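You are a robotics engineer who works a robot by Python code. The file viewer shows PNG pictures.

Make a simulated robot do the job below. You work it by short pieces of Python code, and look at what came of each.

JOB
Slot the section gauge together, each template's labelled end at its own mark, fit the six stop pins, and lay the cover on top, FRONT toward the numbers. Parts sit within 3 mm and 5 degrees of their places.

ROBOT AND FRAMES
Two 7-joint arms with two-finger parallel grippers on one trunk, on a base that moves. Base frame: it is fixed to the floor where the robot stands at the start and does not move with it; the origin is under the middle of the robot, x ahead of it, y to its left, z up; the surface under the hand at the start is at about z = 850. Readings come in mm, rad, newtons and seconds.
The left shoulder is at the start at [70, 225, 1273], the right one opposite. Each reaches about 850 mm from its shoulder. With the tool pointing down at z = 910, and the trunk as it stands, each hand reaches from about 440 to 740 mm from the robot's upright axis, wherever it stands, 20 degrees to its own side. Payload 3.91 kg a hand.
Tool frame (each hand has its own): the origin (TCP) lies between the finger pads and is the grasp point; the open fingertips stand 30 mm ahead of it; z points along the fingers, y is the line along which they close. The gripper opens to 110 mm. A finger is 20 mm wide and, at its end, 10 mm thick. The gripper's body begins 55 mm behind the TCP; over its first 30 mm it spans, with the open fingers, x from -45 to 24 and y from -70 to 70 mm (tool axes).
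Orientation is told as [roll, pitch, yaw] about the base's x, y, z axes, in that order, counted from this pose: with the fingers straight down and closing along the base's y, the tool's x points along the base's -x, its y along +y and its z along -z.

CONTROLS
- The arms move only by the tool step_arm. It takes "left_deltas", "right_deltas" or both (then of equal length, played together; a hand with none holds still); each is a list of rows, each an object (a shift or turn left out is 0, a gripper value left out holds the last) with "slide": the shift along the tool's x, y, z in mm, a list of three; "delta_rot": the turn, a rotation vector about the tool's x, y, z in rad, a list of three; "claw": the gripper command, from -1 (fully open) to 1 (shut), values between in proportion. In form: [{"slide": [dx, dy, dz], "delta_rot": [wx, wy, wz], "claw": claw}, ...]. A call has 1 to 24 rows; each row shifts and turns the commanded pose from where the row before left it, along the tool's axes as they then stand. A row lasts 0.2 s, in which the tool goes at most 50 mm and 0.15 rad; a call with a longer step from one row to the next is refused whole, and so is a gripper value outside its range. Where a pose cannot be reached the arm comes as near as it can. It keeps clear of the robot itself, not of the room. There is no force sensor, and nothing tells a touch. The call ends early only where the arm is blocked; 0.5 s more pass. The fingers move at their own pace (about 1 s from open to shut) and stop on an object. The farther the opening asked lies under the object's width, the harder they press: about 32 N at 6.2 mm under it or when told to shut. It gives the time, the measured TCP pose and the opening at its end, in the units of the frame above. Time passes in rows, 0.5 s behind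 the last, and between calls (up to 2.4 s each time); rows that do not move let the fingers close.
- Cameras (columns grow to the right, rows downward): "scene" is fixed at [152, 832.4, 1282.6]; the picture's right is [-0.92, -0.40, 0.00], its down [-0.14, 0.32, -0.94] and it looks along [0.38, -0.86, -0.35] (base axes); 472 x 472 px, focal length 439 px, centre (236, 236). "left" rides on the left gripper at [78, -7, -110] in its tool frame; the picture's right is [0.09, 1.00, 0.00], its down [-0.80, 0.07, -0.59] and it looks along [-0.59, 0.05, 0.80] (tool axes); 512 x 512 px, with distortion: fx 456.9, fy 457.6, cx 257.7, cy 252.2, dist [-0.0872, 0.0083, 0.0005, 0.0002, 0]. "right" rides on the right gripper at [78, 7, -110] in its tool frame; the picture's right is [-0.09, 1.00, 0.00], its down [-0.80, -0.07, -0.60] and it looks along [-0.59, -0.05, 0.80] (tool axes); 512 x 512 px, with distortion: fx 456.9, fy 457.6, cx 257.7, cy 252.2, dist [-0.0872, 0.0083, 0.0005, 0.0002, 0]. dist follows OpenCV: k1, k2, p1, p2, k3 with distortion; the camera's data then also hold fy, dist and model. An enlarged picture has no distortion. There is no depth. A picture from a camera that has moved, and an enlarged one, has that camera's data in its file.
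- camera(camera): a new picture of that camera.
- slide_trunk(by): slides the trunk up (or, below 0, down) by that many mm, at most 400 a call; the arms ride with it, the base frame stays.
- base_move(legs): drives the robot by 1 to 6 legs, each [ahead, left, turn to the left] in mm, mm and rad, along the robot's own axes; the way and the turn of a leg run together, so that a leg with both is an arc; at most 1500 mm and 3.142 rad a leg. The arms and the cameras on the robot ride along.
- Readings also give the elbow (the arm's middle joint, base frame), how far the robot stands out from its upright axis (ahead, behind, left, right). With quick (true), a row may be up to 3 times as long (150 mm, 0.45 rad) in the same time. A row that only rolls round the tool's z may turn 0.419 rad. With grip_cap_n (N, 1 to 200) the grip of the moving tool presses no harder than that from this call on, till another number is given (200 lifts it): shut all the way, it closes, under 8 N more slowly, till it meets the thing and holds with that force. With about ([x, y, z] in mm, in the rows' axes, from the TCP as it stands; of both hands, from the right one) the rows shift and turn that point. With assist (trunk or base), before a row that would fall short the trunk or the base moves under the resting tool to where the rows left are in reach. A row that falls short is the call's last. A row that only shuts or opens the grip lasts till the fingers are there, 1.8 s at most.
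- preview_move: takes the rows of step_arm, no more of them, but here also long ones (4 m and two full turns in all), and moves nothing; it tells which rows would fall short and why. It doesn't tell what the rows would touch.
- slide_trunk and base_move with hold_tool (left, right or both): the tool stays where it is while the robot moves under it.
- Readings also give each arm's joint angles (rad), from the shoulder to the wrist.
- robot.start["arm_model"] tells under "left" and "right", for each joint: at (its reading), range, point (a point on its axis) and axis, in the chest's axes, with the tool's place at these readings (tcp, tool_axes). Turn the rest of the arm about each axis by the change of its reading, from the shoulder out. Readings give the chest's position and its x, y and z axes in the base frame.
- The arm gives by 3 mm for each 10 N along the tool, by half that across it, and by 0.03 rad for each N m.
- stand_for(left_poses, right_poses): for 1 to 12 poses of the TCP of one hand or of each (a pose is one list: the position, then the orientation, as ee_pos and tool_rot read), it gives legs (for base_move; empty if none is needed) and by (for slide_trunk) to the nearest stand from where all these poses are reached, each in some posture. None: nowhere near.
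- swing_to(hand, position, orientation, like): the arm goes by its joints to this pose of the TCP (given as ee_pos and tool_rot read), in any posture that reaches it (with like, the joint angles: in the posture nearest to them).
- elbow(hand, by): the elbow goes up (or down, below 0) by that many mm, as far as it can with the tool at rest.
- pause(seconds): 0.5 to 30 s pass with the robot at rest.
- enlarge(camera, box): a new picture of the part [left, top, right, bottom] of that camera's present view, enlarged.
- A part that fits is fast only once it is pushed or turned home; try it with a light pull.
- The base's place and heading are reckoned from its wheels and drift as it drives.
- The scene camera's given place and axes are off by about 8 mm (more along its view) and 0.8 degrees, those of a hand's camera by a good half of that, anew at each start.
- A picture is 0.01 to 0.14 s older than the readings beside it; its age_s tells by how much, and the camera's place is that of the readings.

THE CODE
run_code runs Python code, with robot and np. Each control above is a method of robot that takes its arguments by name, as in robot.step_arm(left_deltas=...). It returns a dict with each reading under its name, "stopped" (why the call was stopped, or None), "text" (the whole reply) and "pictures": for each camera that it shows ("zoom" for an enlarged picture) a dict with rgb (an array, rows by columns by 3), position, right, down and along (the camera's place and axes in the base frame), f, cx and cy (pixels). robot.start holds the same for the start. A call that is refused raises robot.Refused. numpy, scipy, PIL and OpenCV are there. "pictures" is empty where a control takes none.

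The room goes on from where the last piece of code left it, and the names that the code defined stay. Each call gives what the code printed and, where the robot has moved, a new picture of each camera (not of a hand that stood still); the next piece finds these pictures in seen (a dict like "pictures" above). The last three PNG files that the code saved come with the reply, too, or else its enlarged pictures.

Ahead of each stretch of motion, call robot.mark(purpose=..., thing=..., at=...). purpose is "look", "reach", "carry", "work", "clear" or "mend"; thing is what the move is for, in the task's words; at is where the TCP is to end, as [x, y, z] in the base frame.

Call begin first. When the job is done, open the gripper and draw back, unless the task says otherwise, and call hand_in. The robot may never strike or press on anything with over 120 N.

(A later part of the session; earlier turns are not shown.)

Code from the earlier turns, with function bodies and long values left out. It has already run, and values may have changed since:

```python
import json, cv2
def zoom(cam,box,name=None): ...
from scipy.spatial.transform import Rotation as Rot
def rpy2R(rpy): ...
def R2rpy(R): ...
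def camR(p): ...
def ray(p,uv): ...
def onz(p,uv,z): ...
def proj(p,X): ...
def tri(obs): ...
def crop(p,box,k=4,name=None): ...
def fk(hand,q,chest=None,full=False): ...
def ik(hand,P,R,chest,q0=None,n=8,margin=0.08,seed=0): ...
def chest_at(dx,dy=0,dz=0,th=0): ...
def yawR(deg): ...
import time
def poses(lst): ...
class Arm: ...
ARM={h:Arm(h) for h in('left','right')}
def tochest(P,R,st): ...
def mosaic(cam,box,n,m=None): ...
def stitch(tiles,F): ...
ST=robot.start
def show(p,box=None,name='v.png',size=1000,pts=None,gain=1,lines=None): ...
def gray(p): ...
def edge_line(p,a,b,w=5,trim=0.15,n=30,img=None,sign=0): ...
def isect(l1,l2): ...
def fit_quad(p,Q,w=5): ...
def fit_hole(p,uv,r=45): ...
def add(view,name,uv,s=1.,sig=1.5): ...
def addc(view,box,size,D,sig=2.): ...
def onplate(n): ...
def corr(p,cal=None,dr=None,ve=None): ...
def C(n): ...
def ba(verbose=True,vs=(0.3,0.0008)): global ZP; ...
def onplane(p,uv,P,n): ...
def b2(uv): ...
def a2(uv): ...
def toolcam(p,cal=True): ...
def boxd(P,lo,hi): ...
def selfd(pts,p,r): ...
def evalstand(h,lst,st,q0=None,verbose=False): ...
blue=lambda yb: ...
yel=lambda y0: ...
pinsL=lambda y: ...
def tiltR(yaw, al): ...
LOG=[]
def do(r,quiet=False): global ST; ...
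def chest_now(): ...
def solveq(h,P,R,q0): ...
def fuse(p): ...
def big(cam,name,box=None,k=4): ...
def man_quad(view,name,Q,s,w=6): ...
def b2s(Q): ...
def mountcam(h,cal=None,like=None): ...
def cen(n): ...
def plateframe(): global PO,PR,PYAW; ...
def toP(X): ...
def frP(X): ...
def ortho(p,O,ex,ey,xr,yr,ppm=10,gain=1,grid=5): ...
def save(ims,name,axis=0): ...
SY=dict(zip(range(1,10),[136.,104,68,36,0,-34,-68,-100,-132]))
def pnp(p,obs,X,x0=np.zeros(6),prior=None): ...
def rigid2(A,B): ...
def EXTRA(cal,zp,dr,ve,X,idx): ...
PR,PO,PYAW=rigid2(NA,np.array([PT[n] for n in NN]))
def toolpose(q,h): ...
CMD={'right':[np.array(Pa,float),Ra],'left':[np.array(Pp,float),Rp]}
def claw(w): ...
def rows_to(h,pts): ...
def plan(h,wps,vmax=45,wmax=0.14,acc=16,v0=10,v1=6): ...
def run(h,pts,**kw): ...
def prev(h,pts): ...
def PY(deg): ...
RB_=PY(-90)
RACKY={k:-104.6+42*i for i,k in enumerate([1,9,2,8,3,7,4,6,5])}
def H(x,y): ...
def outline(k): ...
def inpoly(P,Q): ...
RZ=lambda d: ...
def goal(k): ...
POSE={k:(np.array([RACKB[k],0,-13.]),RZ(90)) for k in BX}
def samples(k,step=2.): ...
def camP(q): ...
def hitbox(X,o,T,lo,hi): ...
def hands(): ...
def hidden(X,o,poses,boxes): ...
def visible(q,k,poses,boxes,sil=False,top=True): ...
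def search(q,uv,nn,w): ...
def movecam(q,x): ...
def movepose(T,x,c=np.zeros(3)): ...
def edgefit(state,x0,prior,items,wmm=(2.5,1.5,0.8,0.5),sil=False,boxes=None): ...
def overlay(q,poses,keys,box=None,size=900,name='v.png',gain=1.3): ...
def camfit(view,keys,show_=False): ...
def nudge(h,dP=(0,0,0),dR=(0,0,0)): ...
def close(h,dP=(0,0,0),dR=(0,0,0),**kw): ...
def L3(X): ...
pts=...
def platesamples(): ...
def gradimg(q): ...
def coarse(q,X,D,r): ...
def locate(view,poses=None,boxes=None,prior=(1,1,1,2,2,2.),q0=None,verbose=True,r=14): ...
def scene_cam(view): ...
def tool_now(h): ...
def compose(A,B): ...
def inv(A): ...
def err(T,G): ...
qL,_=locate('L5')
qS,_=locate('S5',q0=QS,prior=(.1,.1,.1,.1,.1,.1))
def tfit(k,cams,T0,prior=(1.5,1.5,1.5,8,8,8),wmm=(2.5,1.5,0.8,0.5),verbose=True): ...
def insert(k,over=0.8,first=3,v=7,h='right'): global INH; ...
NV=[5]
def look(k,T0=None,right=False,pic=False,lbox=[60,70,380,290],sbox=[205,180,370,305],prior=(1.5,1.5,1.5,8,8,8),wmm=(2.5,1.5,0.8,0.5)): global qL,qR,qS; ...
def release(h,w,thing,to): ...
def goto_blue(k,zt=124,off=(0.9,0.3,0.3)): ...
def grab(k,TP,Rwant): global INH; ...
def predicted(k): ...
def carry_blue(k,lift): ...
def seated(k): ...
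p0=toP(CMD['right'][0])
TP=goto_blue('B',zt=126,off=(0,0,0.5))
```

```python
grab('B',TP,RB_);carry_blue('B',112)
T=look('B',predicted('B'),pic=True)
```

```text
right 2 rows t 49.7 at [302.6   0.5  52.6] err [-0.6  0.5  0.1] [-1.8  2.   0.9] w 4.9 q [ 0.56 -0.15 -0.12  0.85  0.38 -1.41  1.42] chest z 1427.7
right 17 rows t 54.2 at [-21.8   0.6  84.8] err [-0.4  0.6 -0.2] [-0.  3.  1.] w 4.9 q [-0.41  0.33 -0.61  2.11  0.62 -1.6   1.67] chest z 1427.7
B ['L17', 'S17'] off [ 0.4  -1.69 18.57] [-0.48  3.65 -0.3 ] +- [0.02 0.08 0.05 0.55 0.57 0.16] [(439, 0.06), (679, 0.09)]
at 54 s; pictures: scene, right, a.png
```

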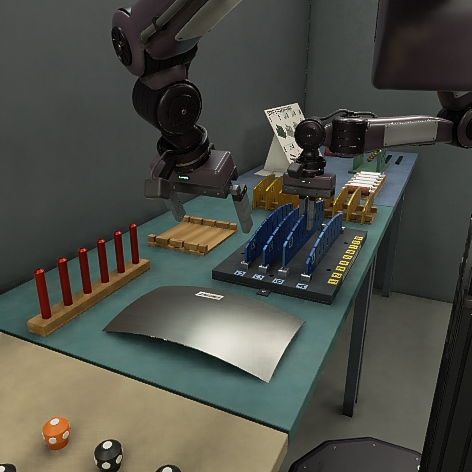

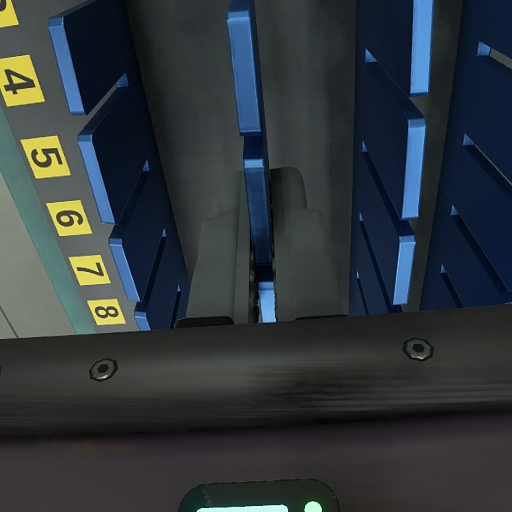

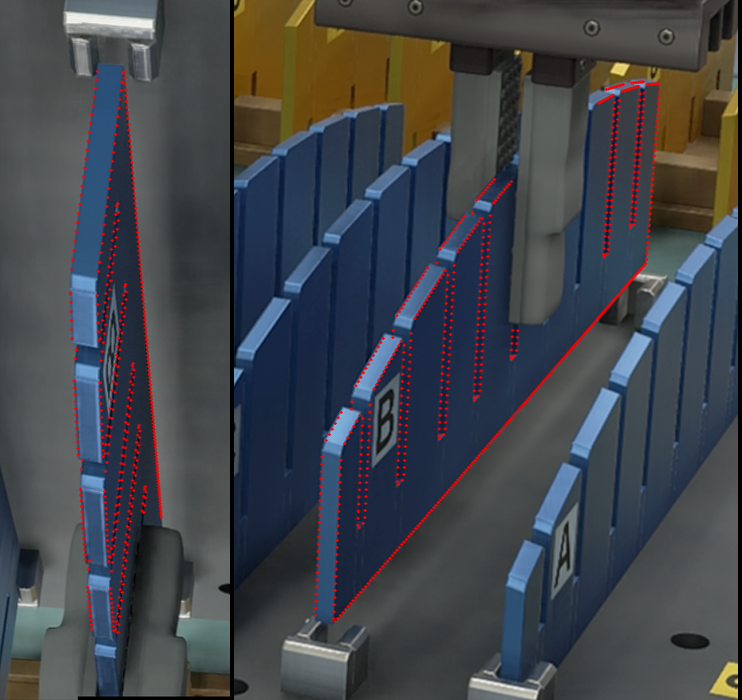

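```python
POSE['B']=(POSE['B'][0]+[0,0.35,0],POSE['B'][1])
r=insert('B');T=look('B');assert seated('B')
release('right',20,'template B',[-22,0,132])
def goto_yel(k,zt=128):
    p0=toP(CMD['right'][0]);g=np.array([RACKY[k]-0.3,-370,-12.9+H(0,SY[k])-2+0.8])
    robot.mark(purpose='reach',thing=f'template {k}',at=L3(g))
    # the hand starts to turn only once the fingers are out of the grid
    z1=zt-10;a=np.array([p0[0],p0[1],zt+10]);b=np.array([g[0],g[1],zt]);d=(b-a)/np.linalg.norm(b-a)
    pts=plan('right',[dict(P=frP(a),r=22,v=25),dict(P=frP(a+d*12),v=45),dict(P=frP(b-d*14),R=RB_),dict(P=frP(b),r=26),dict(P=frP(g),v=22)],v0=8,v1=4)
    return pts,g
pts,g=goto_yel(9);print(np.array([toP(p[0]) for p in pts]).round(0).tolist());prev('right',pts)
```

```text
right 6 rows t 55.8 at [-23.1   0.4  73.1] err [-1.1 -0.9  7.4] [14.5  1.6 -1.3] w 4.9 q [-0.44  0.27 -0.56  2.07  0.61 -1.55  1.61] chest z 1427.9
B ['L18', 'S18'] off [0.03 1.06 1.9 ] [  9.18 -12.33  -0.72] +- [0.03 0.1  0.09 1.02 0.9  0.19] [(350, 0.25), (548, 0.13)]
Traceback (most recent call last):
  File "code38", line 3, in <module>
    r=insert('B');T=look('B');assert seated('B')
                                     ~~~~~~^^^^^
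AssertionError
at 56 s; pictures: scene, right, a.png
```

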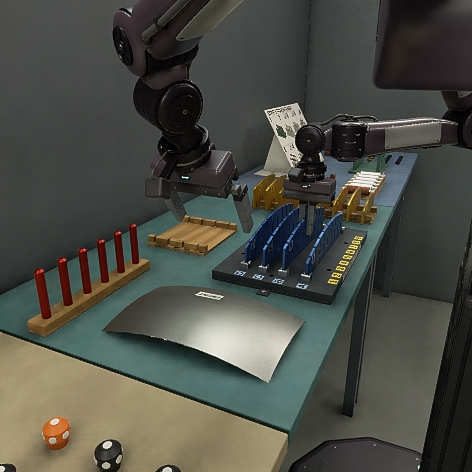

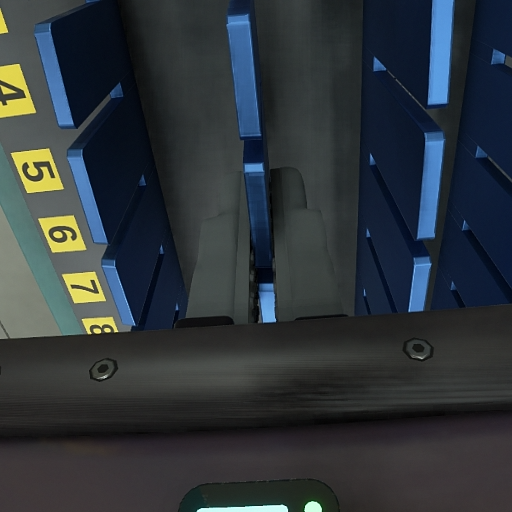

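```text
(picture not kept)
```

```python
T0=movepose(goal('B'),np.array([0,0,7,45,0,0.]))
POSE['B']=T0;T=tfit('B',[qL,qS],T0,prior=(1.5,2,4,30,8,8),wmm=(4,3,2,1.2,0.8,0.5));POSE['B']=T
print('ends',T[0]+T[1]@[155,0,0],T[0]+T[1]@[-155,0,0])
za=zoom('left',[155,110,240,195]);zb=zoom('scene',[255,235,315,295]);zc=zoom('scene',[285,195,345,255])
save([za['rgb'],zb['rgb'],zc['rgb']],'b.png',1)
save([overlay(qL,POSE,['B'],name=None,size=700),overlay(qS,POSE,['B'],name=None,size=700)],'a.png',1)
```

```text
B ['L18', 'S18'] off [-0.18  1.49  7.09] [44.53 -1.64 -0.76] +- [0.02 0.08 0.05 0.56 0.58 0.16] [(443, 0.05), (649, 0.09)]
ends [-22.06 156.34  13.99] [ -22.29 -153.35    0.19]
at 56 s; pictures: b.png, a.png
```

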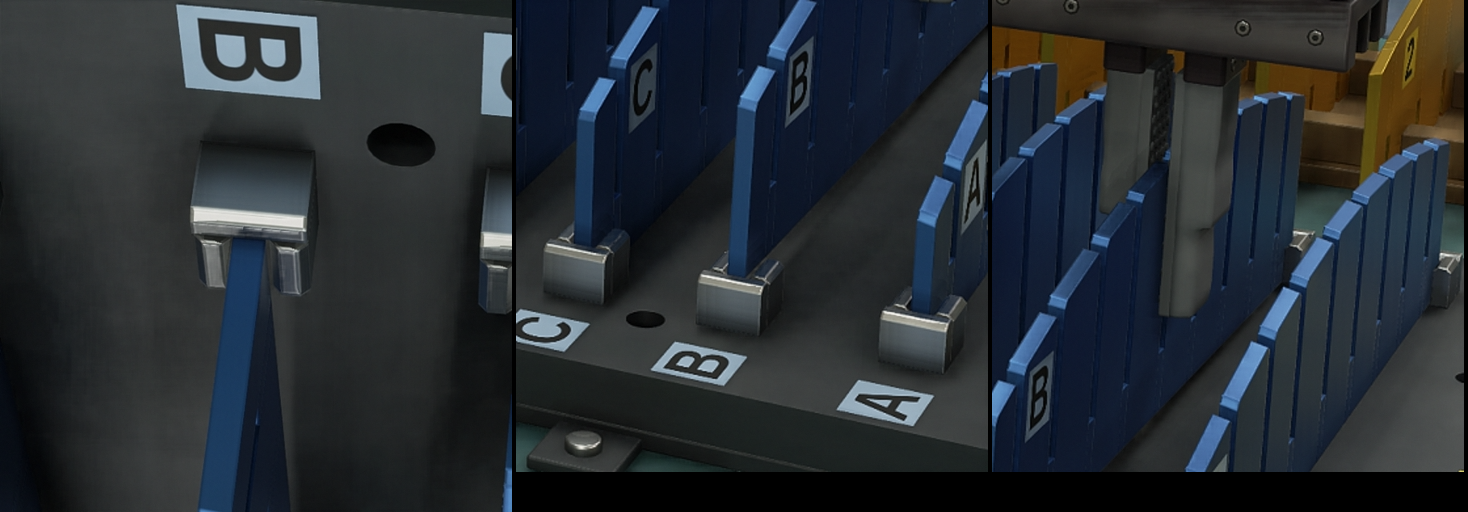

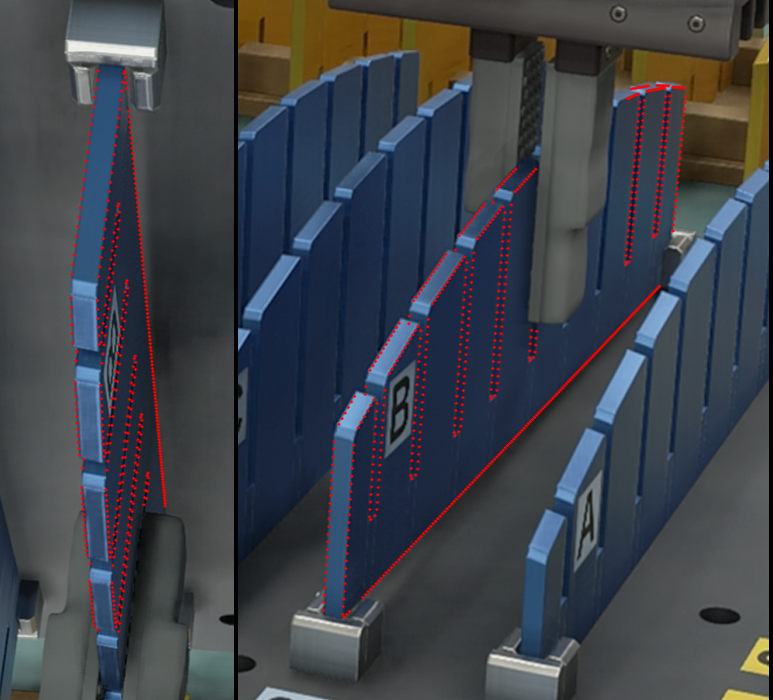

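```python
big('right','R18');qR,ok=locate('R18');TP=toolpose(qR,'right');print(TP[0],Rot.from_matrix(TP[1]@(PR.T@RB_).T).as_rotvec()*1e3,toP(CMD['right'][0]))
INH=compose(inv(TP),POSE['B'])
def tiltB(yfar,zfar,th):
    R=Rot.from_rotvec([th,0,0]).as_matrix()@goal('B')[1];return (np.array([-22,yfar,zfar])+R@[155,0,0],R)
G=compose(tiltB(-154.9,1.2,0.0455),inv(INH));print(G[0],Rot.from_matrix(G[1]@(PR.T@RB_).T).as_rotvec()*1e3)
robot.mark(purpose='mend',thing='template B',at=L3(G[0]))
p0=toP(CMD['right'][0]);Rg=PR@G[1]
mid=Rot.from_matrix(np.array([CMD['right'][1],Rg])).mean().as_matrix()
r=run('right',[(frP([p0[0],p0[1],(p0[2]+G[0][2])/2+1]),mid,None),(frP([G[0][0],(p0[1]+G[0][1])/2,G[0][2]]),Rg,None),(frP(G[0]),Rg,None)])
T=look('B',tiltB(-154.9,1.2,0.0455),wmm=(3,2,1.2,0.8,0.5))
print('ends',T[0]+T[1]@[155,0,0],T[0]+T[1]@[-155,0,0])
```

```text
R18 n 102 med px 0.04 shift [ 1.04  0.66 -0.15 -0.37  0.56 -0.42] +- [0.21 0.17 0.22 0.83 1.17 0.47]
[-22.03   0.23  72.77] [15.55 -0.87 -0.85] [-22.05   1.31  65.63]
[-21.75  -1.39  73.93] [16.53  0.76 -0.06]
right 3 rows t 56.9 at [-21.7  -0.6  73.6] err [ 0.1  0.8 -0.4] [-3.5 -0.8  1.1] w 4.9 q [-0.45  0.28 -0.56  2.08  0.61 -1.55  1.61] chest z 1427.5
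B ['L19', 'S19'] off [-0.41  0.66  8.08] [44.51 -0.58  0.8 ] +- [0.02 0.08 0.05 0.54 0.57 0.16] [(462, 0.05), (656, 0.08)]
ends [-22.53 155.5   14.98] [ -22.28 -154.19    1.18]
at 57 s; pictures: scene, a.png
```

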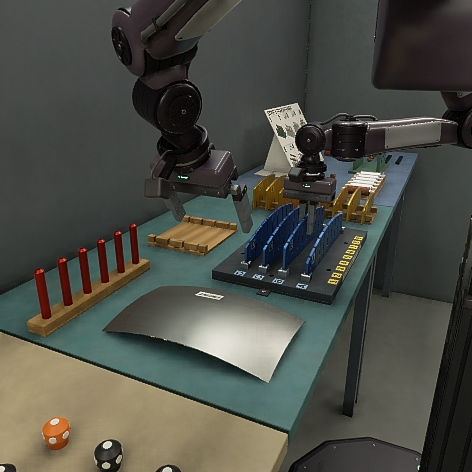

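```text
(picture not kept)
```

```python
TC=(toP(CMD['right'][0]),PR.T@CMD['right'][1]);INHc=compose(inv(TC),POSE['B'])
pts=[]
for y,z,th in[(-155.3,1.2,0.0435),(-155.4,1.0,0.037),(-155.4,0.6,0.026),(-155.4,0.1,0.013),(-155.4,-0.5,0.003),(-155.4,-0.8,0)]:
    G=compose(tiltB(y,z,th),inv(INHc));pts.append((frP(G[0]),PR@G[1],None))
robot.mark(purpose='mend',thing='template B',at=[float(x) for x in pts[-1][0]])
r=run('right',pts)
T=look('B',goal('B'),pic=True)
```

```text
right 6 rows t 58.3 at [-20.7   1.4  64.3] err [ 0.6  0.9 -0.8] [-0.   2.7  0.8] w 4.9 q [-0.39  0.32 -0.63  2.05  0.62 -1.56  1.68] chest z 1427.6
B ['L20', 'S20'] off [ 0.22 -0.51  0.33] [-0.58  3.91 -0.01] +- [0.02 0.08 0.06 0.69 0.62 0.17] [(425, 0.05), (604, 0.07)]
at 58 s; pictures: scene, right, a.png
```

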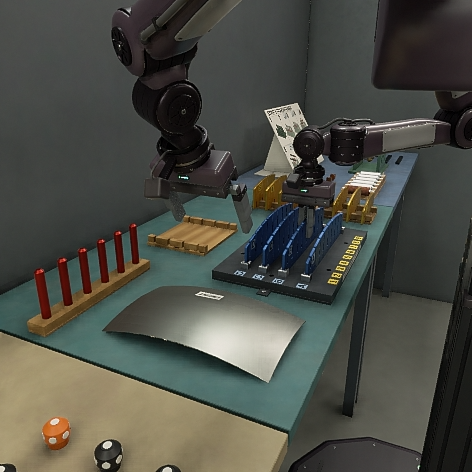

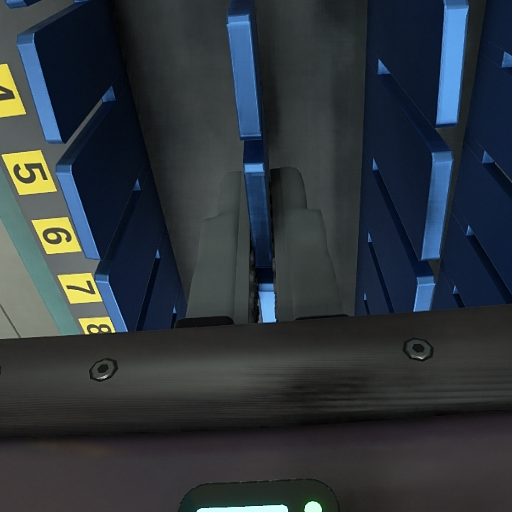

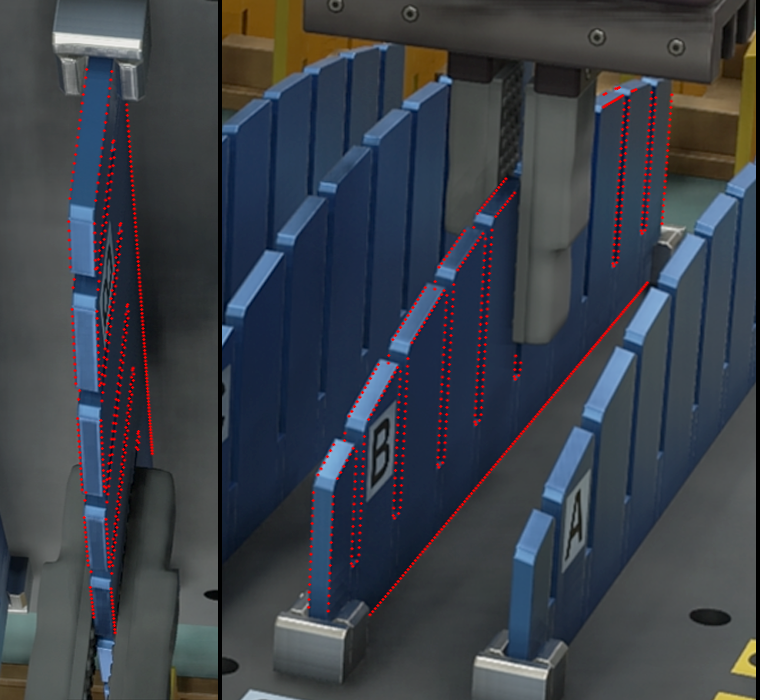

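```python
assert seated('B')
release('right',20,'template B',[-22,0,132])
def goto_yel(k,zt=128):
    p0=toP(CMD['right'][0]);g=np.array([RACKY[k]-0.3,-370,-12.9+H(0,SY[k])-2+0.8])
    robot.mark(purpose='reach',thing=f'template {k}',at=L3(g))
    a=np.array([p0[0],p0[1],zt+8]);b=np.array([g[0],g[1],zt-4]);d=(b-a)/np.linalg.norm(b-a)
    pts=plan('right',[dict(P=frP(a),r=20,v=25),dict(P=frP(b),R=RB_,r=22),dict(P=frP(g),v=22)],v0=8,v1=4)
    return pts,g
def aim_yel(k):
    NV[0]+=1;n=f'R{NV[0]}';big('right',n)
    keys=[j for j in SY if POSE[j][0][1]<-300 and abs(POSE[j][0][0]-RACKY[k])<100]
    q,P,R=camfit(n,keys,False);overlay(q,POSE,keys,size=600,name='a.png');return P,R
pts,g=goto_yel(9);print(np.array([toP(p[0]) for p in pts]).round(0).tolist());r=prev('right',pts)
assert 'every row is in reach' in r['text']
run('right',pts);TP=aim_yel(9)
```

```text
right 1 rows t 59.3 at [-21.7   2.3  64.4] err [-0.4  1.8 -0.7] [-0.   2.7  0.8] w 19.8 q [-0.39  0.32 -0.63  2.04  0.62 -1.56  1.68] chest z 1427.5
[[-21.0, 0.0, 80.0], [-21.0, 0.0, 104.0], [-22.0, -2.0, 127.0], [-24.0, -27.0, 135.0], [-29.0, -67.0, 134.0], [-34.0, -110.0, 132.0], [-38.0, -152.0, 131.0], [-43.0, -195.0, 130.0], [-48.0, -237.0, 128.0], [-53.0, -280.0, 127.0], [-58.0, -322.0, 126.0], [-61.0, -356.0, 124.0], [-63.0, -370.0, 108.0], [-63.0, -370.0, 87.0], [-63.0, -370.0, 66.0], [-63.0, -370.0, 55.0]]
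16 right hand would fall short: row 12, 16 (row 12: the arm would meet the robot's body; short by 20.0 mm and 0.0 rad; another posture of the arm reaches the last pose; with assist the robot looks for a place from which the rows are in reach)
Traceback (most recent call last):
  File "code42", line 15, in <module>
    assert 'every row is in reach' in r['text']
           ^^^^^^^^^^^^^^^^^^^^^^^^^^^^^^^^^^^^
AssertionError
at 59 s; pictures: scene, right
```

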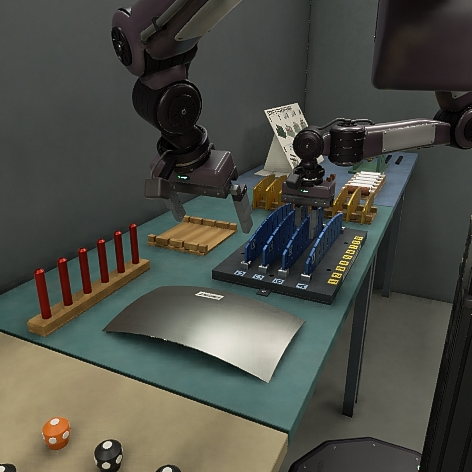

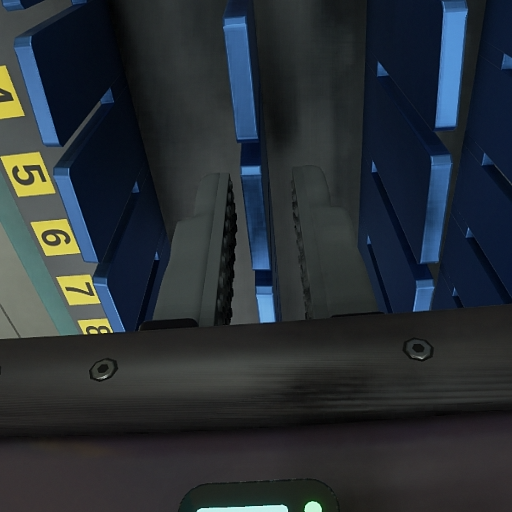

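```python
def sim(h,pts,q,ch=None,W=None,sub=3):
    cp,cR=chest_now() if ch is None else ch;A=ARM[h];q=np.array(q,float);out=[];lo,hi=A.rg.T
    for P,R,*_ in pts:
        P=cR.T@(P-cp);R=cR.T@R;p0,r0,_,_=A.fk(q);w0=cv2.Rodrigues(R@r0.T)[0].ravel();n=max(sub,int(np.linalg.norm(P-p0)/12),int(np.linalg.norm(w0)/0.05))
        for s in list(np.linspace(0,1,n+1)[1:])+[1,1]:
            Pt=p0+(P-p0)*s;Rt=cv2.Rodrigues(w0*s)[0]@r0
            p,r,pp,ax=A.fk(q);e=np.r_[(Pt-p)/300,cv2.Rodrigues(Rt@r.T)[0].ravel()];J=np.vstack([np.cross(ax,p-pp).T/300,ax.T])
            q=np.clip(q+J.T@np.linalg.solve(J@J.T+1e-5*np.eye(6),e),lo,hi)
        p,r,pp,ax=A.fk(q);out.append((q.copy(),pp.copy(),np.linalg.norm(P-p),p,r))
    return out
qs=[(np.array(l['right_ee_pos']),rpy2R(l['right_tool_rot']),np.array(l['right_joint angles'])) for l in LOG[3:] if 'right_ee_pos' in l]
o=sim('right',qs[1:],qs[0][2])
for a,b in list(zip(o,qs[1:]))[::4]:print(a[0],b[2])
o=sim('right',pts,ST['right_joint angles'])
for i,a in enumerate(o):print(i+1,a[0],a[1][3].round(0),round(a[2]))
for k in(2,3,4,5):
    p2,g=goto_yel(k);r=robot.preview_move(right_deltas=rows_to('right',p2));a=sim('right',p2,ST['right_joint angles']);print(k,r['text'][:120],a[-1][0],a[-1][1][3].round(0),max(x[1][3][1] for x in a))
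```

```text
[ 0.24 -0.08 -0.23  1.29  0.36 -1.54  1.49] [ 0.23 -0.07 -0.25  1.31  0.38 -1.54  1.49]
[-0.55  0.36 -0.62  2.13  0.58 -1.47  1.73] [-0.55  0.37 -0.64  2.13  0.6  -1.46  1.73]
[-0.22  0.11 -0.43  1.85  0.47 -1.61  1.58] [-0.22  0.13 -0.45  1.86  0.52 -1.61  1.54]
[-0.31  0.23 -0.53  2.01  0.57 -1.64  1.61] [-0.31  0.24 -0.55  2.02  0.58 -1.64  1.61]
[ 0.57 -0.14 -0.12  0.82  0.32 -1.4   1.47] [ 0.56 -0.15 -0.12  0.85  0.38 -1.41  1.42]
[-0.39  0.3  -0.61  2.03  0.61 -1.56  1.67] [-0.39  0.32 -0.63  2.05  0.62 -1.56  1.68]
1 [-0.37  0.35 -0.64  2.08  0.63 -1.6   1.69] [ -23. -313. -272.] 0
2 [-0.34  0.4  -0.67  2.15  0.63 -1.67  1.74] [ -14. -327. -269.] 0
3 [-0.32  0.44 -0.69  2.22  0.62 -1.74  1.78] [  -6. -339. -267.] 0
4 [-0.39  0.45 -0.59  2.27  0.65 -1.74  1.68] [ -24. -343. -259.] 0
5 [-0.52  0.4  -0.42  2.3   0.7  -1.71  1.47] [ -58. -332. -250.] 0
6 [-0.62  0.28 -0.23  2.32  0.74 -1.68  1.22] [ -86. -303. -246.] 0
7 [-0.66  0.14 -0.04  2.31  0.76 -1.68  0.97] [ -99. -265. -247.] 0
8 [-0.63  0.01  0.15  2.28  0.77 -1.7   0.73] [ -93. -230. -254.] 0
9 [-0.55 -0.07  0.33  2.23  0.76 -1.73  0.54] [ -75. -208. -264.] 0
10 [-0.46 -0.1   0.5   2.16  0.75 -1.76  0.37] [ -51. -202. -276.] 0
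11 [-0.36 -0.09  0.65  2.08  0.74 -1.79  0.24] [ -25. -207. -285.] 0
12 [-0.29 -0.06  0.76  2.    0.72 -1.8   0.15] [  -4. -218. -291.] 0
13 [-0.23 -0.07  0.81  1.92  0.72 -1.76  0.09] [  10. -216. -295.] 0
14 [-0.2  -0.1   0.84  1.87  0.71 -1.69  0.05] [  21. -207. -296.] 0
15 [-0.15 -0.13  0.88  1.81  0.71 -1.63  0.01] [  34. -199. -297.] 0
16 [-0.13 -0.15  0.9   1.78  0.7  -1.59 -0.  ] [  41. -195. -297.] 0
2 every row is in reach [-0.09 -0.09  0.82  1.7   0.65 -1.58  0.13] [  54. -212. -299.] -211.92381002296273
3 every row is in reach [ 0.03  0.05  0.68  1.54  0.56 -1.6   0.37] [  92. -249. -297.] -248.90096611518874
4 every row is in reach [ 0.23  0.15  0.58  1.3   0.47 -1.57  0.54] [ 150. -278. -283.] -261.80657578600176
5 every row is in reach [ 0.49  0.24  0.49  0.93  0.37 -1.47  0.7 ] [ 218. -303. -246.] -266.17917929378353
at 59 s; pictures: scene
```

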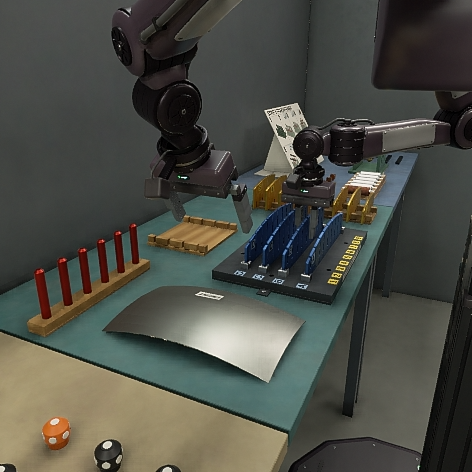

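```python
def elbowup(h,q,by):
    A=ARM[h];q=np.array(q,float);P,R,pp,_=A.fk(q);z0=pp[3][2]
    for it in range(400):
        p,r,pp,ax=A.fk(q);J=np.vstack([np.cross(ax,p-pp).T/300,ax.T]);n=np.linalg.svd(J)[2][-1]
        if abs(pp[3][2]-z0)>=abs(by):break
        dz=A.fk(q+1e-3*n)[2][3][2]-pp[3][2];e=np.r_[(P-p)/300,cv2.Rodrigues(R@r.T)[0].ravel()]
        q=q+0.01*n*np.sign(dz*by)+np.linalg.pinv(J)@e
    return q
RY_=PY(0)
def cycle(q,order):
    for k in order:
        g=np.array([RACKY[k],-370,H(0,SY[k])-15]);zt=H(0,SY[k])-2
        key=[(g[0],g[1],125,RB_),(g[0],g[1],g[2],RB_),(g[0],g[1],g[2]+100,RB_),(0,SY[k],zt+98,RY_),(0,SY[k],zt,RY_),(0,SY[k],130,RY_)]
        pts=[];P0,R0_,_,_=ARM['right'].fk(q);cp,cR=chest_now();P0=cp+cR@P0;R0_=cR@R0_
        for x,y,z,R in key:
            P=frP([x,y,z]);w=Rot.from_matrix(R0_.T@R).as_rotvec()
            for s in np.linspace(0,1,6)[1:]:pts.append((P0+(P-P0)*s,R0_@Rot.from_rotvec(w*s).as_matrix()))
            P0,R0_=P,R
        o=sim('right',pts,q);q=o[-1][0];Q=np.array([a[0] for a in o]);lo,hi=ARM['right'].rg.T
        print(k,'elbow y max',round(max(a[1][3][1] for a in o)),'margin',np.minimum(Q-lo,hi-Q).min(0),'self',round(min(selfd(a[1],a[3],a[4]) for a in o)),'err',round(max(a[2] for a in o)),q)
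for by in(0,20,35):
    q=elbowup('right',ST['right_joint angles'],by);print('by',by,q);cycle(q,[9,8,7,6,5,4,3,2,1])
```

```text
by 0 [-0.39  0.32 -0.63  2.04  0.62 -1.56  1.68]
9 elbow y max -159 margin [0.49 0.15 1.59 0.18 0.89 0.13 1.61] self 16 err 0 [-0.53 -0.15  0.2   2.25 -0.16 -1.71 -0.05]
8 elbow y max -173 margin [0.6  0.21 1.78 0.16 1.1  0.11 2.48] self 33 err 0 [-0.55 -0.07  0.07  2.26 -0.15 -1.7   0.08]
7 elbow y max -191 margin [0.6  0.28 1.91 0.15 1.1  0.1  2.35] self 35 err 0 [-0.54  0.02 -0.06  2.25 -0.12 -1.71  0.22]
6 elbow y max -207 margin [0.64 0.34 2.03 0.17 1.1  0.09 2.28] self 22 err 0 [-0.51  0.09 -0.2   2.23 -0.09 -1.72  0.35]
5 elbow y max -220 margin [0.71 0.38 2.07 0.2  1.1  0.09 2.25] self 9 err 0 [-0.44  0.15 -0.34  2.2  -0.07 -1.73  0.47]
4 elbow y max -218 margin [0.72 0.38 1.97 0.25 1.08 0.1  2.32] self -2 err 0 [-0.36  0.17 -0.47  2.15 -0.07 -1.75  0.6 ]
3 elbow y max -208 margin [0.68 0.33 1.85 0.24 1.08 0.11 2.27] self -5 err 0 [-0.29  0.16 -0.56  2.1  -0.11 -1.77  0.72]
2 elbow y max -182 margin [0.56 0.23 1.69 0.17 1.07 0.13 2.12] self 3 err 0 [-0.22  0.12 -0.64  2.04 -0.17 -1.79  0.85]
1 elbow y max -128 margin [0.43 0.03 1.46 0.1  1.07 0.14 1.98] self -13 err 0 [-0.17  0.06 -0.69  1.96 -0.26 -1.8   0.98]
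by 20 [-0.46  0.27 -0.46  2.06  0.04 -1.55  2.09]
9 elbow y max -113 margin [0.48 0.   1.43 0.19 0.77 0.14 1.19] self 4 err 15 [-0.44 -0.33  0.4   2.23 -0.69 -1.74  0.21]
8 elbow y max -119 margin [0.65 0.02 1.66 0.17 0.75 0.12 2.21] self 3 err 0 [-0.48 -0.28  0.28  2.23 -0.72 -1.74  0.37]
7 elbow y max -131 margin [0.65 0.07 1.82 0.17 0.74 0.09 2.05] self 4 err 0 [-0.5  -0.22  0.15  2.23 -0.73 -1.74  0.52]
6 elbow y max -142 margin [0.66 0.11 1.96 0.19 0.73 0.08 1.94] self 7 err 0 [-0.49 -0.15  0.02  2.21 -0.73 -1.75  0.67]
5 elbow y max -150 margin [0.69 0.15 2.02 0.22 0.73 0.07 1.9 ] self 0 err 0 [-0.46 -0.1  -0.11  2.17 -0.74 -1.77  0.81]
4 elbow y max -153 margin [0.73 0.15 1.87 0.27 0.7  0.07 1.92] self -8 err 0 [-0.41 -0.08 -0.22  2.12 -0.76 -1.8   0.96]
3 elbow y max -141 margin [0.7  0.11 1.7  0.25 0.64 0.06 1.77] self -4 err 0 [-0.36 -0.09 -0.3   2.07 -0.82 -1.82  1.1 ]
2 elbow y max -116 margin [0.63 0.   1.51 0.19 0.57 0.06 1.6 ] self 3 err 3 [-0.3  -0.12 -0.38  1.99 -0.89 -1.85  1.25]
1 elbow y max -113 margin [0.46 0.   1.33 0.11 0.62 0.11 1.71] self -22 err 40 [-0.22 -0.05 -0.56  1.94 -0.63 -1.83  1.19]
by 35 [-0.46  0.27 -0.46  2.06  0.04 -1.55  2.09]
9 elbow y max -113 margin [0.48 0.   1.43 0.19 0.77 0.14 1.19] self 4 err 15 [-0.44 -0.33  0.4   2.23 -0.69 -1.74  0.21]
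8 elbow y max -119 margin [0.65 0.02 1.66 0.17 0.75 0.12 2.21] self 3 err 0 [-0.48 -0.28  0.28  2.23 -0.72 -1.74  0.37]
7 elbow y max -131 margin [0.65 0.07 1.82 0.17 0.74 0.09 2.05] self 4 err 0 [-0.5  -0.22  0.15  2.23 -0.73 -1.74  0.52]
6 elbow y max -142 margin [0.66 0.11 1.96 0.19 0.73 0.08 1.94] self 7 err 0 [-0.49 -0.15  0.02  2.21 -0.73 -1.75  0.67]
5 elbow y max -150 margin [0.69 0.15 2.02 0.22 0.73 0.07 1.9 ] self 0 err 0 [-0.46 -0.1  -0.11  2.17 -0.74 -1.77  0.81]
4 elbow y max -153 margin [0.73 0.15 1.87 0.27 0.7  0.07 1.92] self -8 err 0 [-0.41 -0.08 -0.22  2.12 -0.76 -1.8   0.96]
3 elbow y max -141 margin [0.7  0.11 1.7  0.25 0.64 0.06 1.77] self -4 err 0 [-0.36 -0.09 -0.3   2.07 -0.82 -1.82  1.1 ]
2 elbow y max -116 margin [0.63 0.   1.51 0.19 0.57 0.06 1.6 ] self 3 err 3 [-0.3  -0.12 -0.38  1.99 -0.89 -1.85  1.25]
1 elbow y max -113 margin [0.46 0.   1.33 0.11 0.62 0.11 1.71] self -22 err 40 [-0.22 -0.05 -0.56  1.94 -0.63 -1.83  1.19]
at 59 s; pictures: none, as the robot has not moved
```

```python
def nullmove(h,q,amt,j=4):
    A=ARM[h];q=np.array(q,float);P,R,pp,_=A.fk(q);n=int(abs(amt)/0.03)
    for it in range(n):
        p,r,pp,ax=A.fk(q);J=np.vstack([np.cross(ax,p-pp).T/300,ax.T]);nv=np.linalg.svd(J)[2][-1];nv*=np.sign(nv[j]*amt)
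        q=q+0.03*nv+np.linalg.pinv(J)@np.r_[(P-p)/300,cv2.Rodrigues(R@r.T)[0].ravel()]
    return q
qn=np.array(ST['right_joint angles'])
for a in(-0.6,-0.3,0,0.3,0.6,0.9,1.2):
    q=nullmove('right',qn,a);p,r,pp,_=ARM['right'].fk(q);print(a,q,pp[3].round(0),round(selfd(pp,p,r)))
o=sim('right',[(frP([-22,0,164]),RB_)],qn);print('known good self',selfd(o[0][1],o[0][3],o[0][4]),o[0][0])
def cyc(q,ch,order):
    key=[]
    for k in order:
        g=np.array([RACKY[k],-370,H(0,SY[k])-15]);zt=H(0,SY[k])-2
        key+=[(g[0],g[1],125,RB_),(g[0],g[1],g[2],RB_),(g[0],g[1],g[2]+95,RB_),(0,SY[k],zt+92,RY_),(0,SY[k],zt,RY_),(0,SY[k],130,RY_)]
    pts=[];P0,R0_,_,_=ARM['right'].fk(q);cp,cR=ch;P0=cp+cR@P0;R0_=cR@R0_
    for x,y,z,R in key:
        P=frP([x,y,z]);w=Rot.from_matrix(R0_.T@R).as_rotvec();n=4 if np.linalg.norm(P-P0)>150 else 1
        for s in np.linspace(0,1,n+1)[1:]:pts.append((P0+(P-P0)*s,R0_@Rot.from_rotvec(w*s).as_matrix()))
        P0,R0_=P,R
    o=sim('right',pts,q,ch);Q=np.array([a[0] for a in o]);lo,hi=ARM['right'].rg.T
    return round(max(a[1][3][1] for a in o)),round(min(selfd(a[1],a[3],a[4]) for a in o)),np.minimum(Q-lo,hi-Q).min(0),round(max(a[2] for a in o))
t=time.time()
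qup=sim('right',[(frP([-22,0,130]),RB_)],qn)[0][0]
for dx,dy,th in[(0,0,0),(-50,0,0),(-50,-70,0),(-50,-140,0),(-80,-100,0.2),(-30,-50,-0.2)]:
    for a in(0,0.4,0.8):
        cp,cR=chest_now();ch=(cp+[dx,dy,0],Rot.from_euler('z',th).as_matrix()@cR)
        print(dx,dy,th,a,*cyc(nullmove('right',qup,a),ch,[9,5,2,1]))
print(time.time()-t)
```

```text
-0.6 [-0.45  0.28 -0.49  2.06  0.15 -1.55  2.01] [ -44. -298. -269.] 54
-0.3 [-0.42  0.31 -0.56  2.05  0.39 -1.55  1.85] [ -37. -303. -270.] 51
0 [-0.39  0.32 -0.63  2.04  0.62 -1.56  1.68] [ -27. -306. -273.] 48
0.3 [-0.34  0.33 -0.7   2.02  0.86 -1.57  1.52] [ -14. -308. -276.] 46
0.6 [-0.28  0.34 -0.78  1.99  1.09 -1.59  1.35] [   1. -309. -280.] 46
0.9 [-0.21  0.35 -0.86  1.96  1.32 -1.62  1.19] [  20. -311. -283.] 47
1.2 [-0.12  0.37 -0.95  1.92  1.54 -1.67  1.06] [  45. -317. -284.] 50
known good self -1.8462685947710327 [-0.3   0.46 -0.68  2.32  0.61 -1.84  1.8 ]
0 0 0 0 -170 4 [0.42 0.18 1.53 0.12 0.63 0.08 1.73] 0
0 0 0 0.4 -205 1 [0.5  0.29 1.55 0.16 0.03 0.   1.9 ] 6
0 0 0 0.8 -205 1 [0.5  0.29 1.55 0.16 0.   0.   2.03] 9
-50 0 0 0 -197 22 [0.59 0.26 1.68 0.24 0.61 0.08 1.73] 0
-50 0 0 0.4 -216 27 [0.64 0.34 1.61 0.26 0.03 0.   1.89] 6
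-50 0 0 0.8 -216 27 [0.64 0.34 1.61 0.28 0.   0.   2.02] 11
-50 -70 0 0 -154 18 [0.54 0.13 1.67 0.21 0.58 0.08 1.64] 0
-50 -70 0 0.4 -171 23 [0.6  0.19 1.56 0.25 0.03 0.   1.79] 1
-50 -70 0 0.8 -171 23 [0.6  0.19 1.54 0.25 0.   0.   1.92] 7
-50 -140 0 0 -126 14 [0.53 0.04 1.6  0.18 0.52 0.09 1.54] 0
-50 -140 0 0.4 -116 15 [0.54 0.   1.51 0.21 0.   0.03 1.7 ] 0
-50 -140 0 0.8 -116 15 [0.54 0.   1.49 0.21 0.   0.   1.83] 1
-80 -100 0.2 0 -133 27 [0.48 0.04 1.64 0.18 0.46 0.08 1.62] 0
-80 -100 0.2 0.4 -150 23 [0.5  0.1  1.61 0.21 0.   0.   1.78] 4
-80 -100 0.2 0.8 -150 25 [0.5  0.1  1.61 0.21 0.   0.   1.91] 5
-30 -50 -0.2 0 -172 13 [0.66 0.23 1.55 0.28 0.69 0.09 1.64] 0
-30 -50 -0.2 0.4 -164 19 [0.74 0.26 1.43 0.3  0.13 0.03 1.79] 0
-30 -50 -0.2 0.8 -163 21 [0.78 0.26 1.4  0.33 0.   0.   1.93] 9
6.769133567810059
at 59 s; pictures: none, as the robot has not moved
```

```python
BASE=np.array(ST['robot x, y, heading'])
def keyposes(order):
    key=[]
    for k in order:
        g=np.array([RACKY[k],-370,H(0,SY[k])-15]);zt=H(0,SY[k])-2
        key+=[(g[0],g[1],125,RB_),(g[0],g[1],g[2],RB_),(g[0],g[1],g[2]+95,RB_),(0,SY[k],zt+92,RY_),(0,SY[k],zt,RY_),(0,SY[k],130,RY_)]
    return [(frP([x,y,z]),R) for x,y,z,R in key]
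def pv(h,poses,dx=0,dy=0,th=0,dz=0):
    b=np.array([*ST['robot x, y, heading'][:2],0]);Rz=Rot.from_euler('z',-th).as_matrix()
    pts=[(Rz@(P-b-[dx,dy,dz])+b,Rz@R,None) for P,R in poses]
    return robot.preview_move(**{h+'_deltas':rows_to(h,pts)})['text']
for dx,dy,th in[(0,0,0),(-50,0,0),(-70,0,0),(-70,-25,0),(0,0,-0.3),(-20,0,-0.2),(-20,30,-0.3),(20,20,-0.45)]:
    cp,cR=chest_now();ch=(cp+[dx,dy,0],Rot.from_euler('z',th).as_matrix()@cR)
    print((dx,dy,th),*cyc(qup,ch,[9,5,2,1]))
    for order in([9,8],[5,4],[2,1]):print('   ',order,pv('right',[(frP([-22,0,130]),RB_)]+keyposes(order),dx,dy,th)[:125])
```

```text
(0, 0, 0) -170 4 [0.42 0.18 1.53 0.12 0.63 0.08 1.73] 0
    [9, 8] right hand would fall short: row 2, 4, 5, 6, 7, 8, 11, 12, 13 (row 2: the arm would meet the robot's body; short by 24.0 mm a
    [5, 4] every row is in reach
    [2, 1] right hand would fall short: row 8, 9, 10, 11 (row 8: the arm would meet the robot's body; short by 218.0 mm and 0.716 rad; a
(-50, 0, 0) -197 22 [0.59 0.26 1.68 0.24 0.61 0.08 1.73] 0
    [9, 8] right hand would fall short: row 5, 6, 7, 8, 11, 12, 13 (row 5: the arm would meet the robot's body; short by 202.0 mm and 1.
    [5, 4] right hand would fall short: row 5 (row 5: the arm would meet the robot's body; short by 89.0 mm and 0.314 rad; another postu
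    [2, 1] right hand would fall short: row 8, 11, 12, 13 (row 8: the arm would meet the robot's body; short by 83.0 mm and 0.262 rad; a
(-70, 0, 0) -209 29 [0.61 0.32 1.73 0.19 0.41 0.06 1.72] 0
    [9, 8] right hand would fall short: row 5, 6, 7, 8, 11, 12, 13 (row 5: the arm would meet the robot's body; short by 169.0 mm and 1.
    [5, 4] right hand would fall short: row 5 (row 5: the arm would meet the robot's body; short by 89.0 mm and 0.314 rad; another postu
    [2, 1] every row is in reach
(-70, -25, 0) -191 28 [0.62 0.25 1.75 0.25 0.59 0.08 1.69] 0
    [9, 8] right hand would fall short: row 5, 6, 7, 8, 11, 12, 13 (row 5: the arm would meet the robot's body; short by 153.0 mm and 0.
    [5, 4] every row is in reach
    [2, 1] every row is in reach
(0, 0, -0.3) -201 6 [0.69 0.3  1.52 0.28 0.74 0.09 1.68] 0
    [9, 8] right hand would fall short: row 5, 6, 7, 8, 11, 12, 13 (row 5: the arm would meet the robot's body; short by 155.0 mm and 0.
    [5, 4] right hand would fall short: row 5 (row 5: the arm would meet the robot's body; short by 8.0 mm and 0.035 rad; another postur
    [2, 1] every row is in reach
(-20, 0, -0.2) -199 11 [0.67 0.28 1.61 0.27 0.7  0.09 1.7 ] 0
    [9, 8] right hand would fall short: row 5, 6, 7, 8, 11, 12, 13 (row 5: the arm would meet the robot's body; short by 162.0 mm and 1.
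    [5, 4] right hand would fall short: row 5 (row 5: the arm would meet the robot's body; short by 27.0 mm and 0.105 rad; another postu
    [2, 1] every row is in reach
(-20, 30, -0.3) -204 49 [0. 0. 0. 0. 0. 0. 0.] 695
    [9, 8] right hand would fall short: row 5, 6, 7, 8, 11, 12, 13 (row 5: the arm would meet the robot's body; short by 156.0 mm and 0.
    [5, 4] right hand would fall short: row 3, 5, 6 (row 3: the arm is stretched; short by 36.0 mm and 0.0 rad; another posture of the a
    [2, 1] every row is in reach
(20, 20, -0.45) -114 38 [0.   0.   0.   0.   0.35 0.13 0.09] 693
    [9, 8] right hand would fall short: row 5, 6, 7, 8, 11, 12, 13 (row 5: the arm would meet the robot's body; short by 155.0 mm and 0.
    [5, 4] right hand would fall short: row 3, 5 (row 3: the arm is stretched; short by 18.0 mm and 0.0 rad; another posture of the arm 
    [2, 1] every row is in reach
at 59 s; pictures: scene
```

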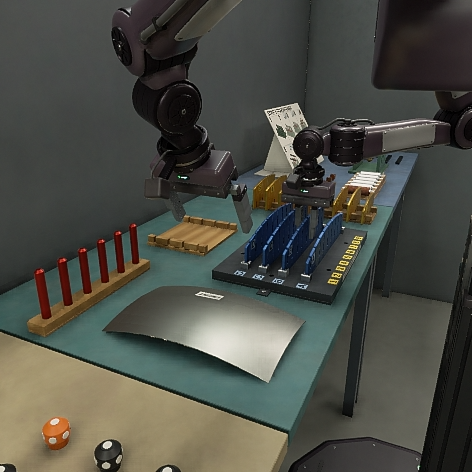

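```python
import re
def probe(keys,step=25):
    P0,R0_=CMD['right'];pts=[]
    pts+=[(P,R,None) for P,R in keys[:-1]];P0,R0_=keys[-2];P,R=keys[-1];w=Rot.from_matrix(R0_.T@R).as_rotvec();n=20
    pts+=[(P0+(P-P0)*s,R0_@Rot.from_rotvec(w*s).as_matrix(),None) for s in np.linspace(0,1,n+1)[1:]]
    tx=robot.preview_move(right_deltas=rows_to('right',pts))['text'];o=sim('right',pts,qn)
    m=re.search(r'\(row (\d+)',tx);print(tx[:150])
    if m:i=int(m.group(1))-1;print('    ',o[i][0],o[i][1][3].round(0),'prev',o[i-1][1][3].round(0))
    else:print('    max elbow y',max(o,key=lambda a:a[1][3][1])[1][3].round(0))
up=(frP([-22,0,130]),RB_)
probe([up,(frP([0,-132,160]),RB_),(frP([0,-132,160]),RY_)])
probe([up,(frP([60,-132,160]),RB_),(frP([60,-132,160]),RY_)])
probe([up,(frP([120,-132,160]),RB_),(frP([120,-132,160]),RY_)])
probe([up,(frP([60,-370,130]),RB_),(frP([-150,-370,130]),RB_)])
probe([up,(frP([150,0,130]),RY_),(frP([150,300,130]),RY_)])
probe([up,(frP([50,0,130]),RY_),(frP([50,300,130]),RY_)])
```

```text
right hand would fall short: row 17, 18, 19, 20, 21, 22 (row 17: the arm would meet the robot's body; short by 0.0 mm and 0.122 rad; another posture o
     [-0.53  0.1  -0.    2.32  0.41 -1.81  0.09] [ -67. -254. -267.] prev [ -66. -257. -267.]
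right hand would fall short: row 17, 18, 19, 20, 21, 22 (row 17: the arm would meet the robot's body; short by 0.0 mm and 0.122 rad; another posture o
     [-0.31  0.08  0.02  2.16  0.29 -1.87  0.15] [  -4. -246. -291.] prev [  -4. -249. -290.]
right hand would fall short: row 17, 18, 19, 20, 21, 22 (row 17: the arm would meet the robot's body; short by 0.0 mm and 0.07 rad; another posture of
     [-0.1   0.05  0.05  1.98  0.18 -1.89  0.21] [  57. -238. -299.] prev [  57. -241. -299.]
right hand would fall short: row 16, 17, 18, 19, 20, 21, 22 (row 16: the arm would meet the robot's body; short by 8.0 mm and 0.0 rad; another posture
     [-0.26 -0.12  0.91  2.02  0.57 -1.81  0.14] [   3. -201. -292.] prev [   5. -207. -293.]
right hand would fall short: row 12, 14, 15, 16, 17, 18, 19, 20, 21, 22 (row 12: the arm would meet the robot's body; short by 8.0 mm and 0.0 rad; no 
     [ 0.21 -0.12 -0.58  1.53  0.08 -1.76  0.54] [ 144. -176. -286.] prev [ 138. -182. -288.]
right hand would fall short: row 18, 19, 20, 21, 22 (row 18: the arm would meet the robot's body; short by 14.0 mm and 0.0 rad; the last pose is in re
     [ 0.14 -0.14 -0.9   1.57  0.14 -1.77  0.81] [ 121. -165. -289.] prev [ 115. -175. -292.]
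at 59 s; pictures: scene
```

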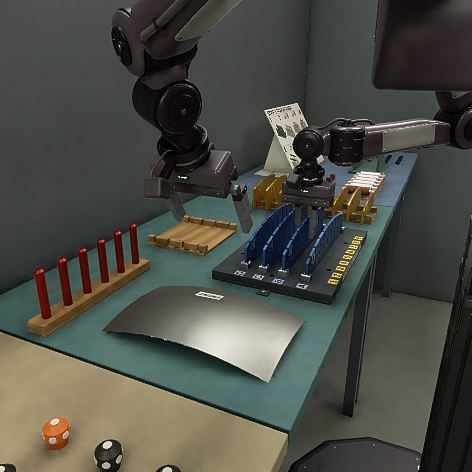

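```python
def Rl(yaw,al):return PR@tiltR(yaw,al)
def keyposes(order,al):
    key=[];a,b=Rl(-90,al),Rl(0,al)
    for k in order:
        g=np.array([RACKY[k],-366,H(0,SY[k])-15]);zt=H(0,SY[k])-2
        key+=[(g[0],g[1],125,a),(g[0],g[1],g[2],a),(g[0],g[1],g[2]+95,a),(-4,SY[k],zt+92,b),(-4,SY[k],zt,b),(-4,SY[k],130,b)]
    return [(frP([x,y,z]),R) for x,y,z,R in key]
for al in(10,16,22):
  for dx,dy,th in[(0,0,0),(-40,0,0),(-80,0,0),(-60,-40,0)]:
    out=[]
    for order in([9,8],[7,6],[5,4],[3,2,1]):
        try:tx=pv('right',[(frP([-22,0,130]),RB_)]+keyposes(order,al),dx,dy,th)
        except robot.Refused as e:tx='REF'
        out.append('ok' if 'every row' in tx else tx[33:100])
    print(al,(dx,dy,th),out)
```

```text
10 (0, 0, 0) ["3, 6, 7 (row 3: the arm would meet the robot's body; short by 14.0 ", 'ok', 'ok', "14, 15, 16 (row 14: the arm would meet the robot's body; short by 1"]
10 (-40, 0, 0) ['ok', 'ok', 'ok', "15 (row 15: the arm would meet the robot's body; short by 41.0 mm a"]
10 (-80, 0, 0) ["5, 11 (row 5: the arm would meet the robot's body; short by 45.0 mm", 'ok', 'ok', 'ok']
10 (-60, -40, 0) ['ok', 'ok', 'ok', "15 (row 15: the arm would meet the robot's body; short by 23.0 mm a"]
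16 (0, 0, 0) ["5, 6, 7, 8, 12 (row 5: the arm would meet the robot's body; short b", 'ok', 'ok', "16, 17 (row 16: the arm would meet the robot's body; short by 11.0 "]
16 (-40, 0, 0) ["6, 7 (row 6: the arm would meet the robot's body; short by 80.0 mm ", 'ok', 'ok', 'ok']
16 (-80, 0, 0) ['ok', 'ok', 'ok', 'ok']
16 (-60, -40, 0) ['ok', 'ok', 'ok', 'ok']
22 (0, 0, 0) ['ok', 'ok', 'ok', 'ok']
22 (-40, 0, 0) ['ok', 'ok', 'ok', 'ok']
22 (-80, 0, 0) ['ok', 'ok', 'ok', 'ok']
22 (-60, -40, 0) ['ok', 'ok', 'ok', 'ok']
at 59 s; pictures: scene
```

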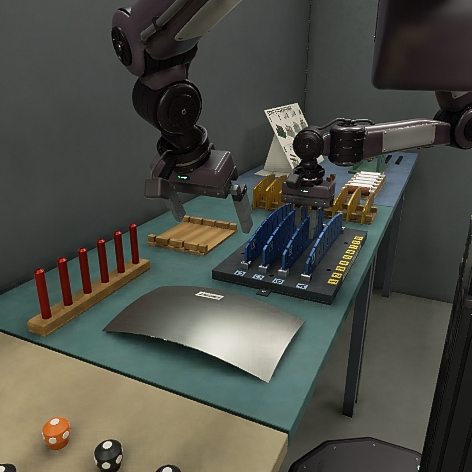

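```python
AL=22;RA=Rl(-90,AL);RG=Rl(0,AL);X0=-5.5
def goto_yel(k,zt=126):
    p0=toP(CMD['right'][0]);g=np.array([RACKY[k]-0.2,-370-X0,-12.9+H(0,SY[k])+3+0.8])
    robot.mark(purpose='reach',thing=f'template {k}',at=L3(g))
    a=np.array([p0[0],p0[1],zt+10]);b=np.array([g[0],g[1],zt-2])
    pts=plan('right',[dict(P=frP(a),r=18,v=25),dict(P=frP(b),R=RA,r=18),dict(P=frP(g),v=22)],v0=8,v1=4)
    r=robot.preview_move(right_deltas=rows_to('right',pts[:24]));assert 'every row' in r['text'],r['text']
    run('right',pts);return aim_yel(k)
TP=goto_yel(9)
```

```text
right 15 rows t 62.7 at [ -63.  -365.9   59.6] err [-0.2 -1.4 -0.9] [-1.   4.6  0.2] w 19.8 q [-0.49 -0.11  0.53  1.94  0.59 -1.24  0.52] chest z 1427.5
R21 shift [ 0.84  2.52  0.45  0.31  1.44 -2.93] +- [0.11 0.21 0.19 1.45 0.72 0.44] [(0, 1, 150, 0.09), (0, 2, 161, 0.14), (0, 8, 114, 0.03), (0, 9, 219, 0.05)]
  tool [ -62.55 -363.37   60.9 ] turn vs cmd [-0.36  5.47 -2.08] pos vs cmd [0.25 1.13 0.46]
at 63 s; pictures: scene, right, a.png
```

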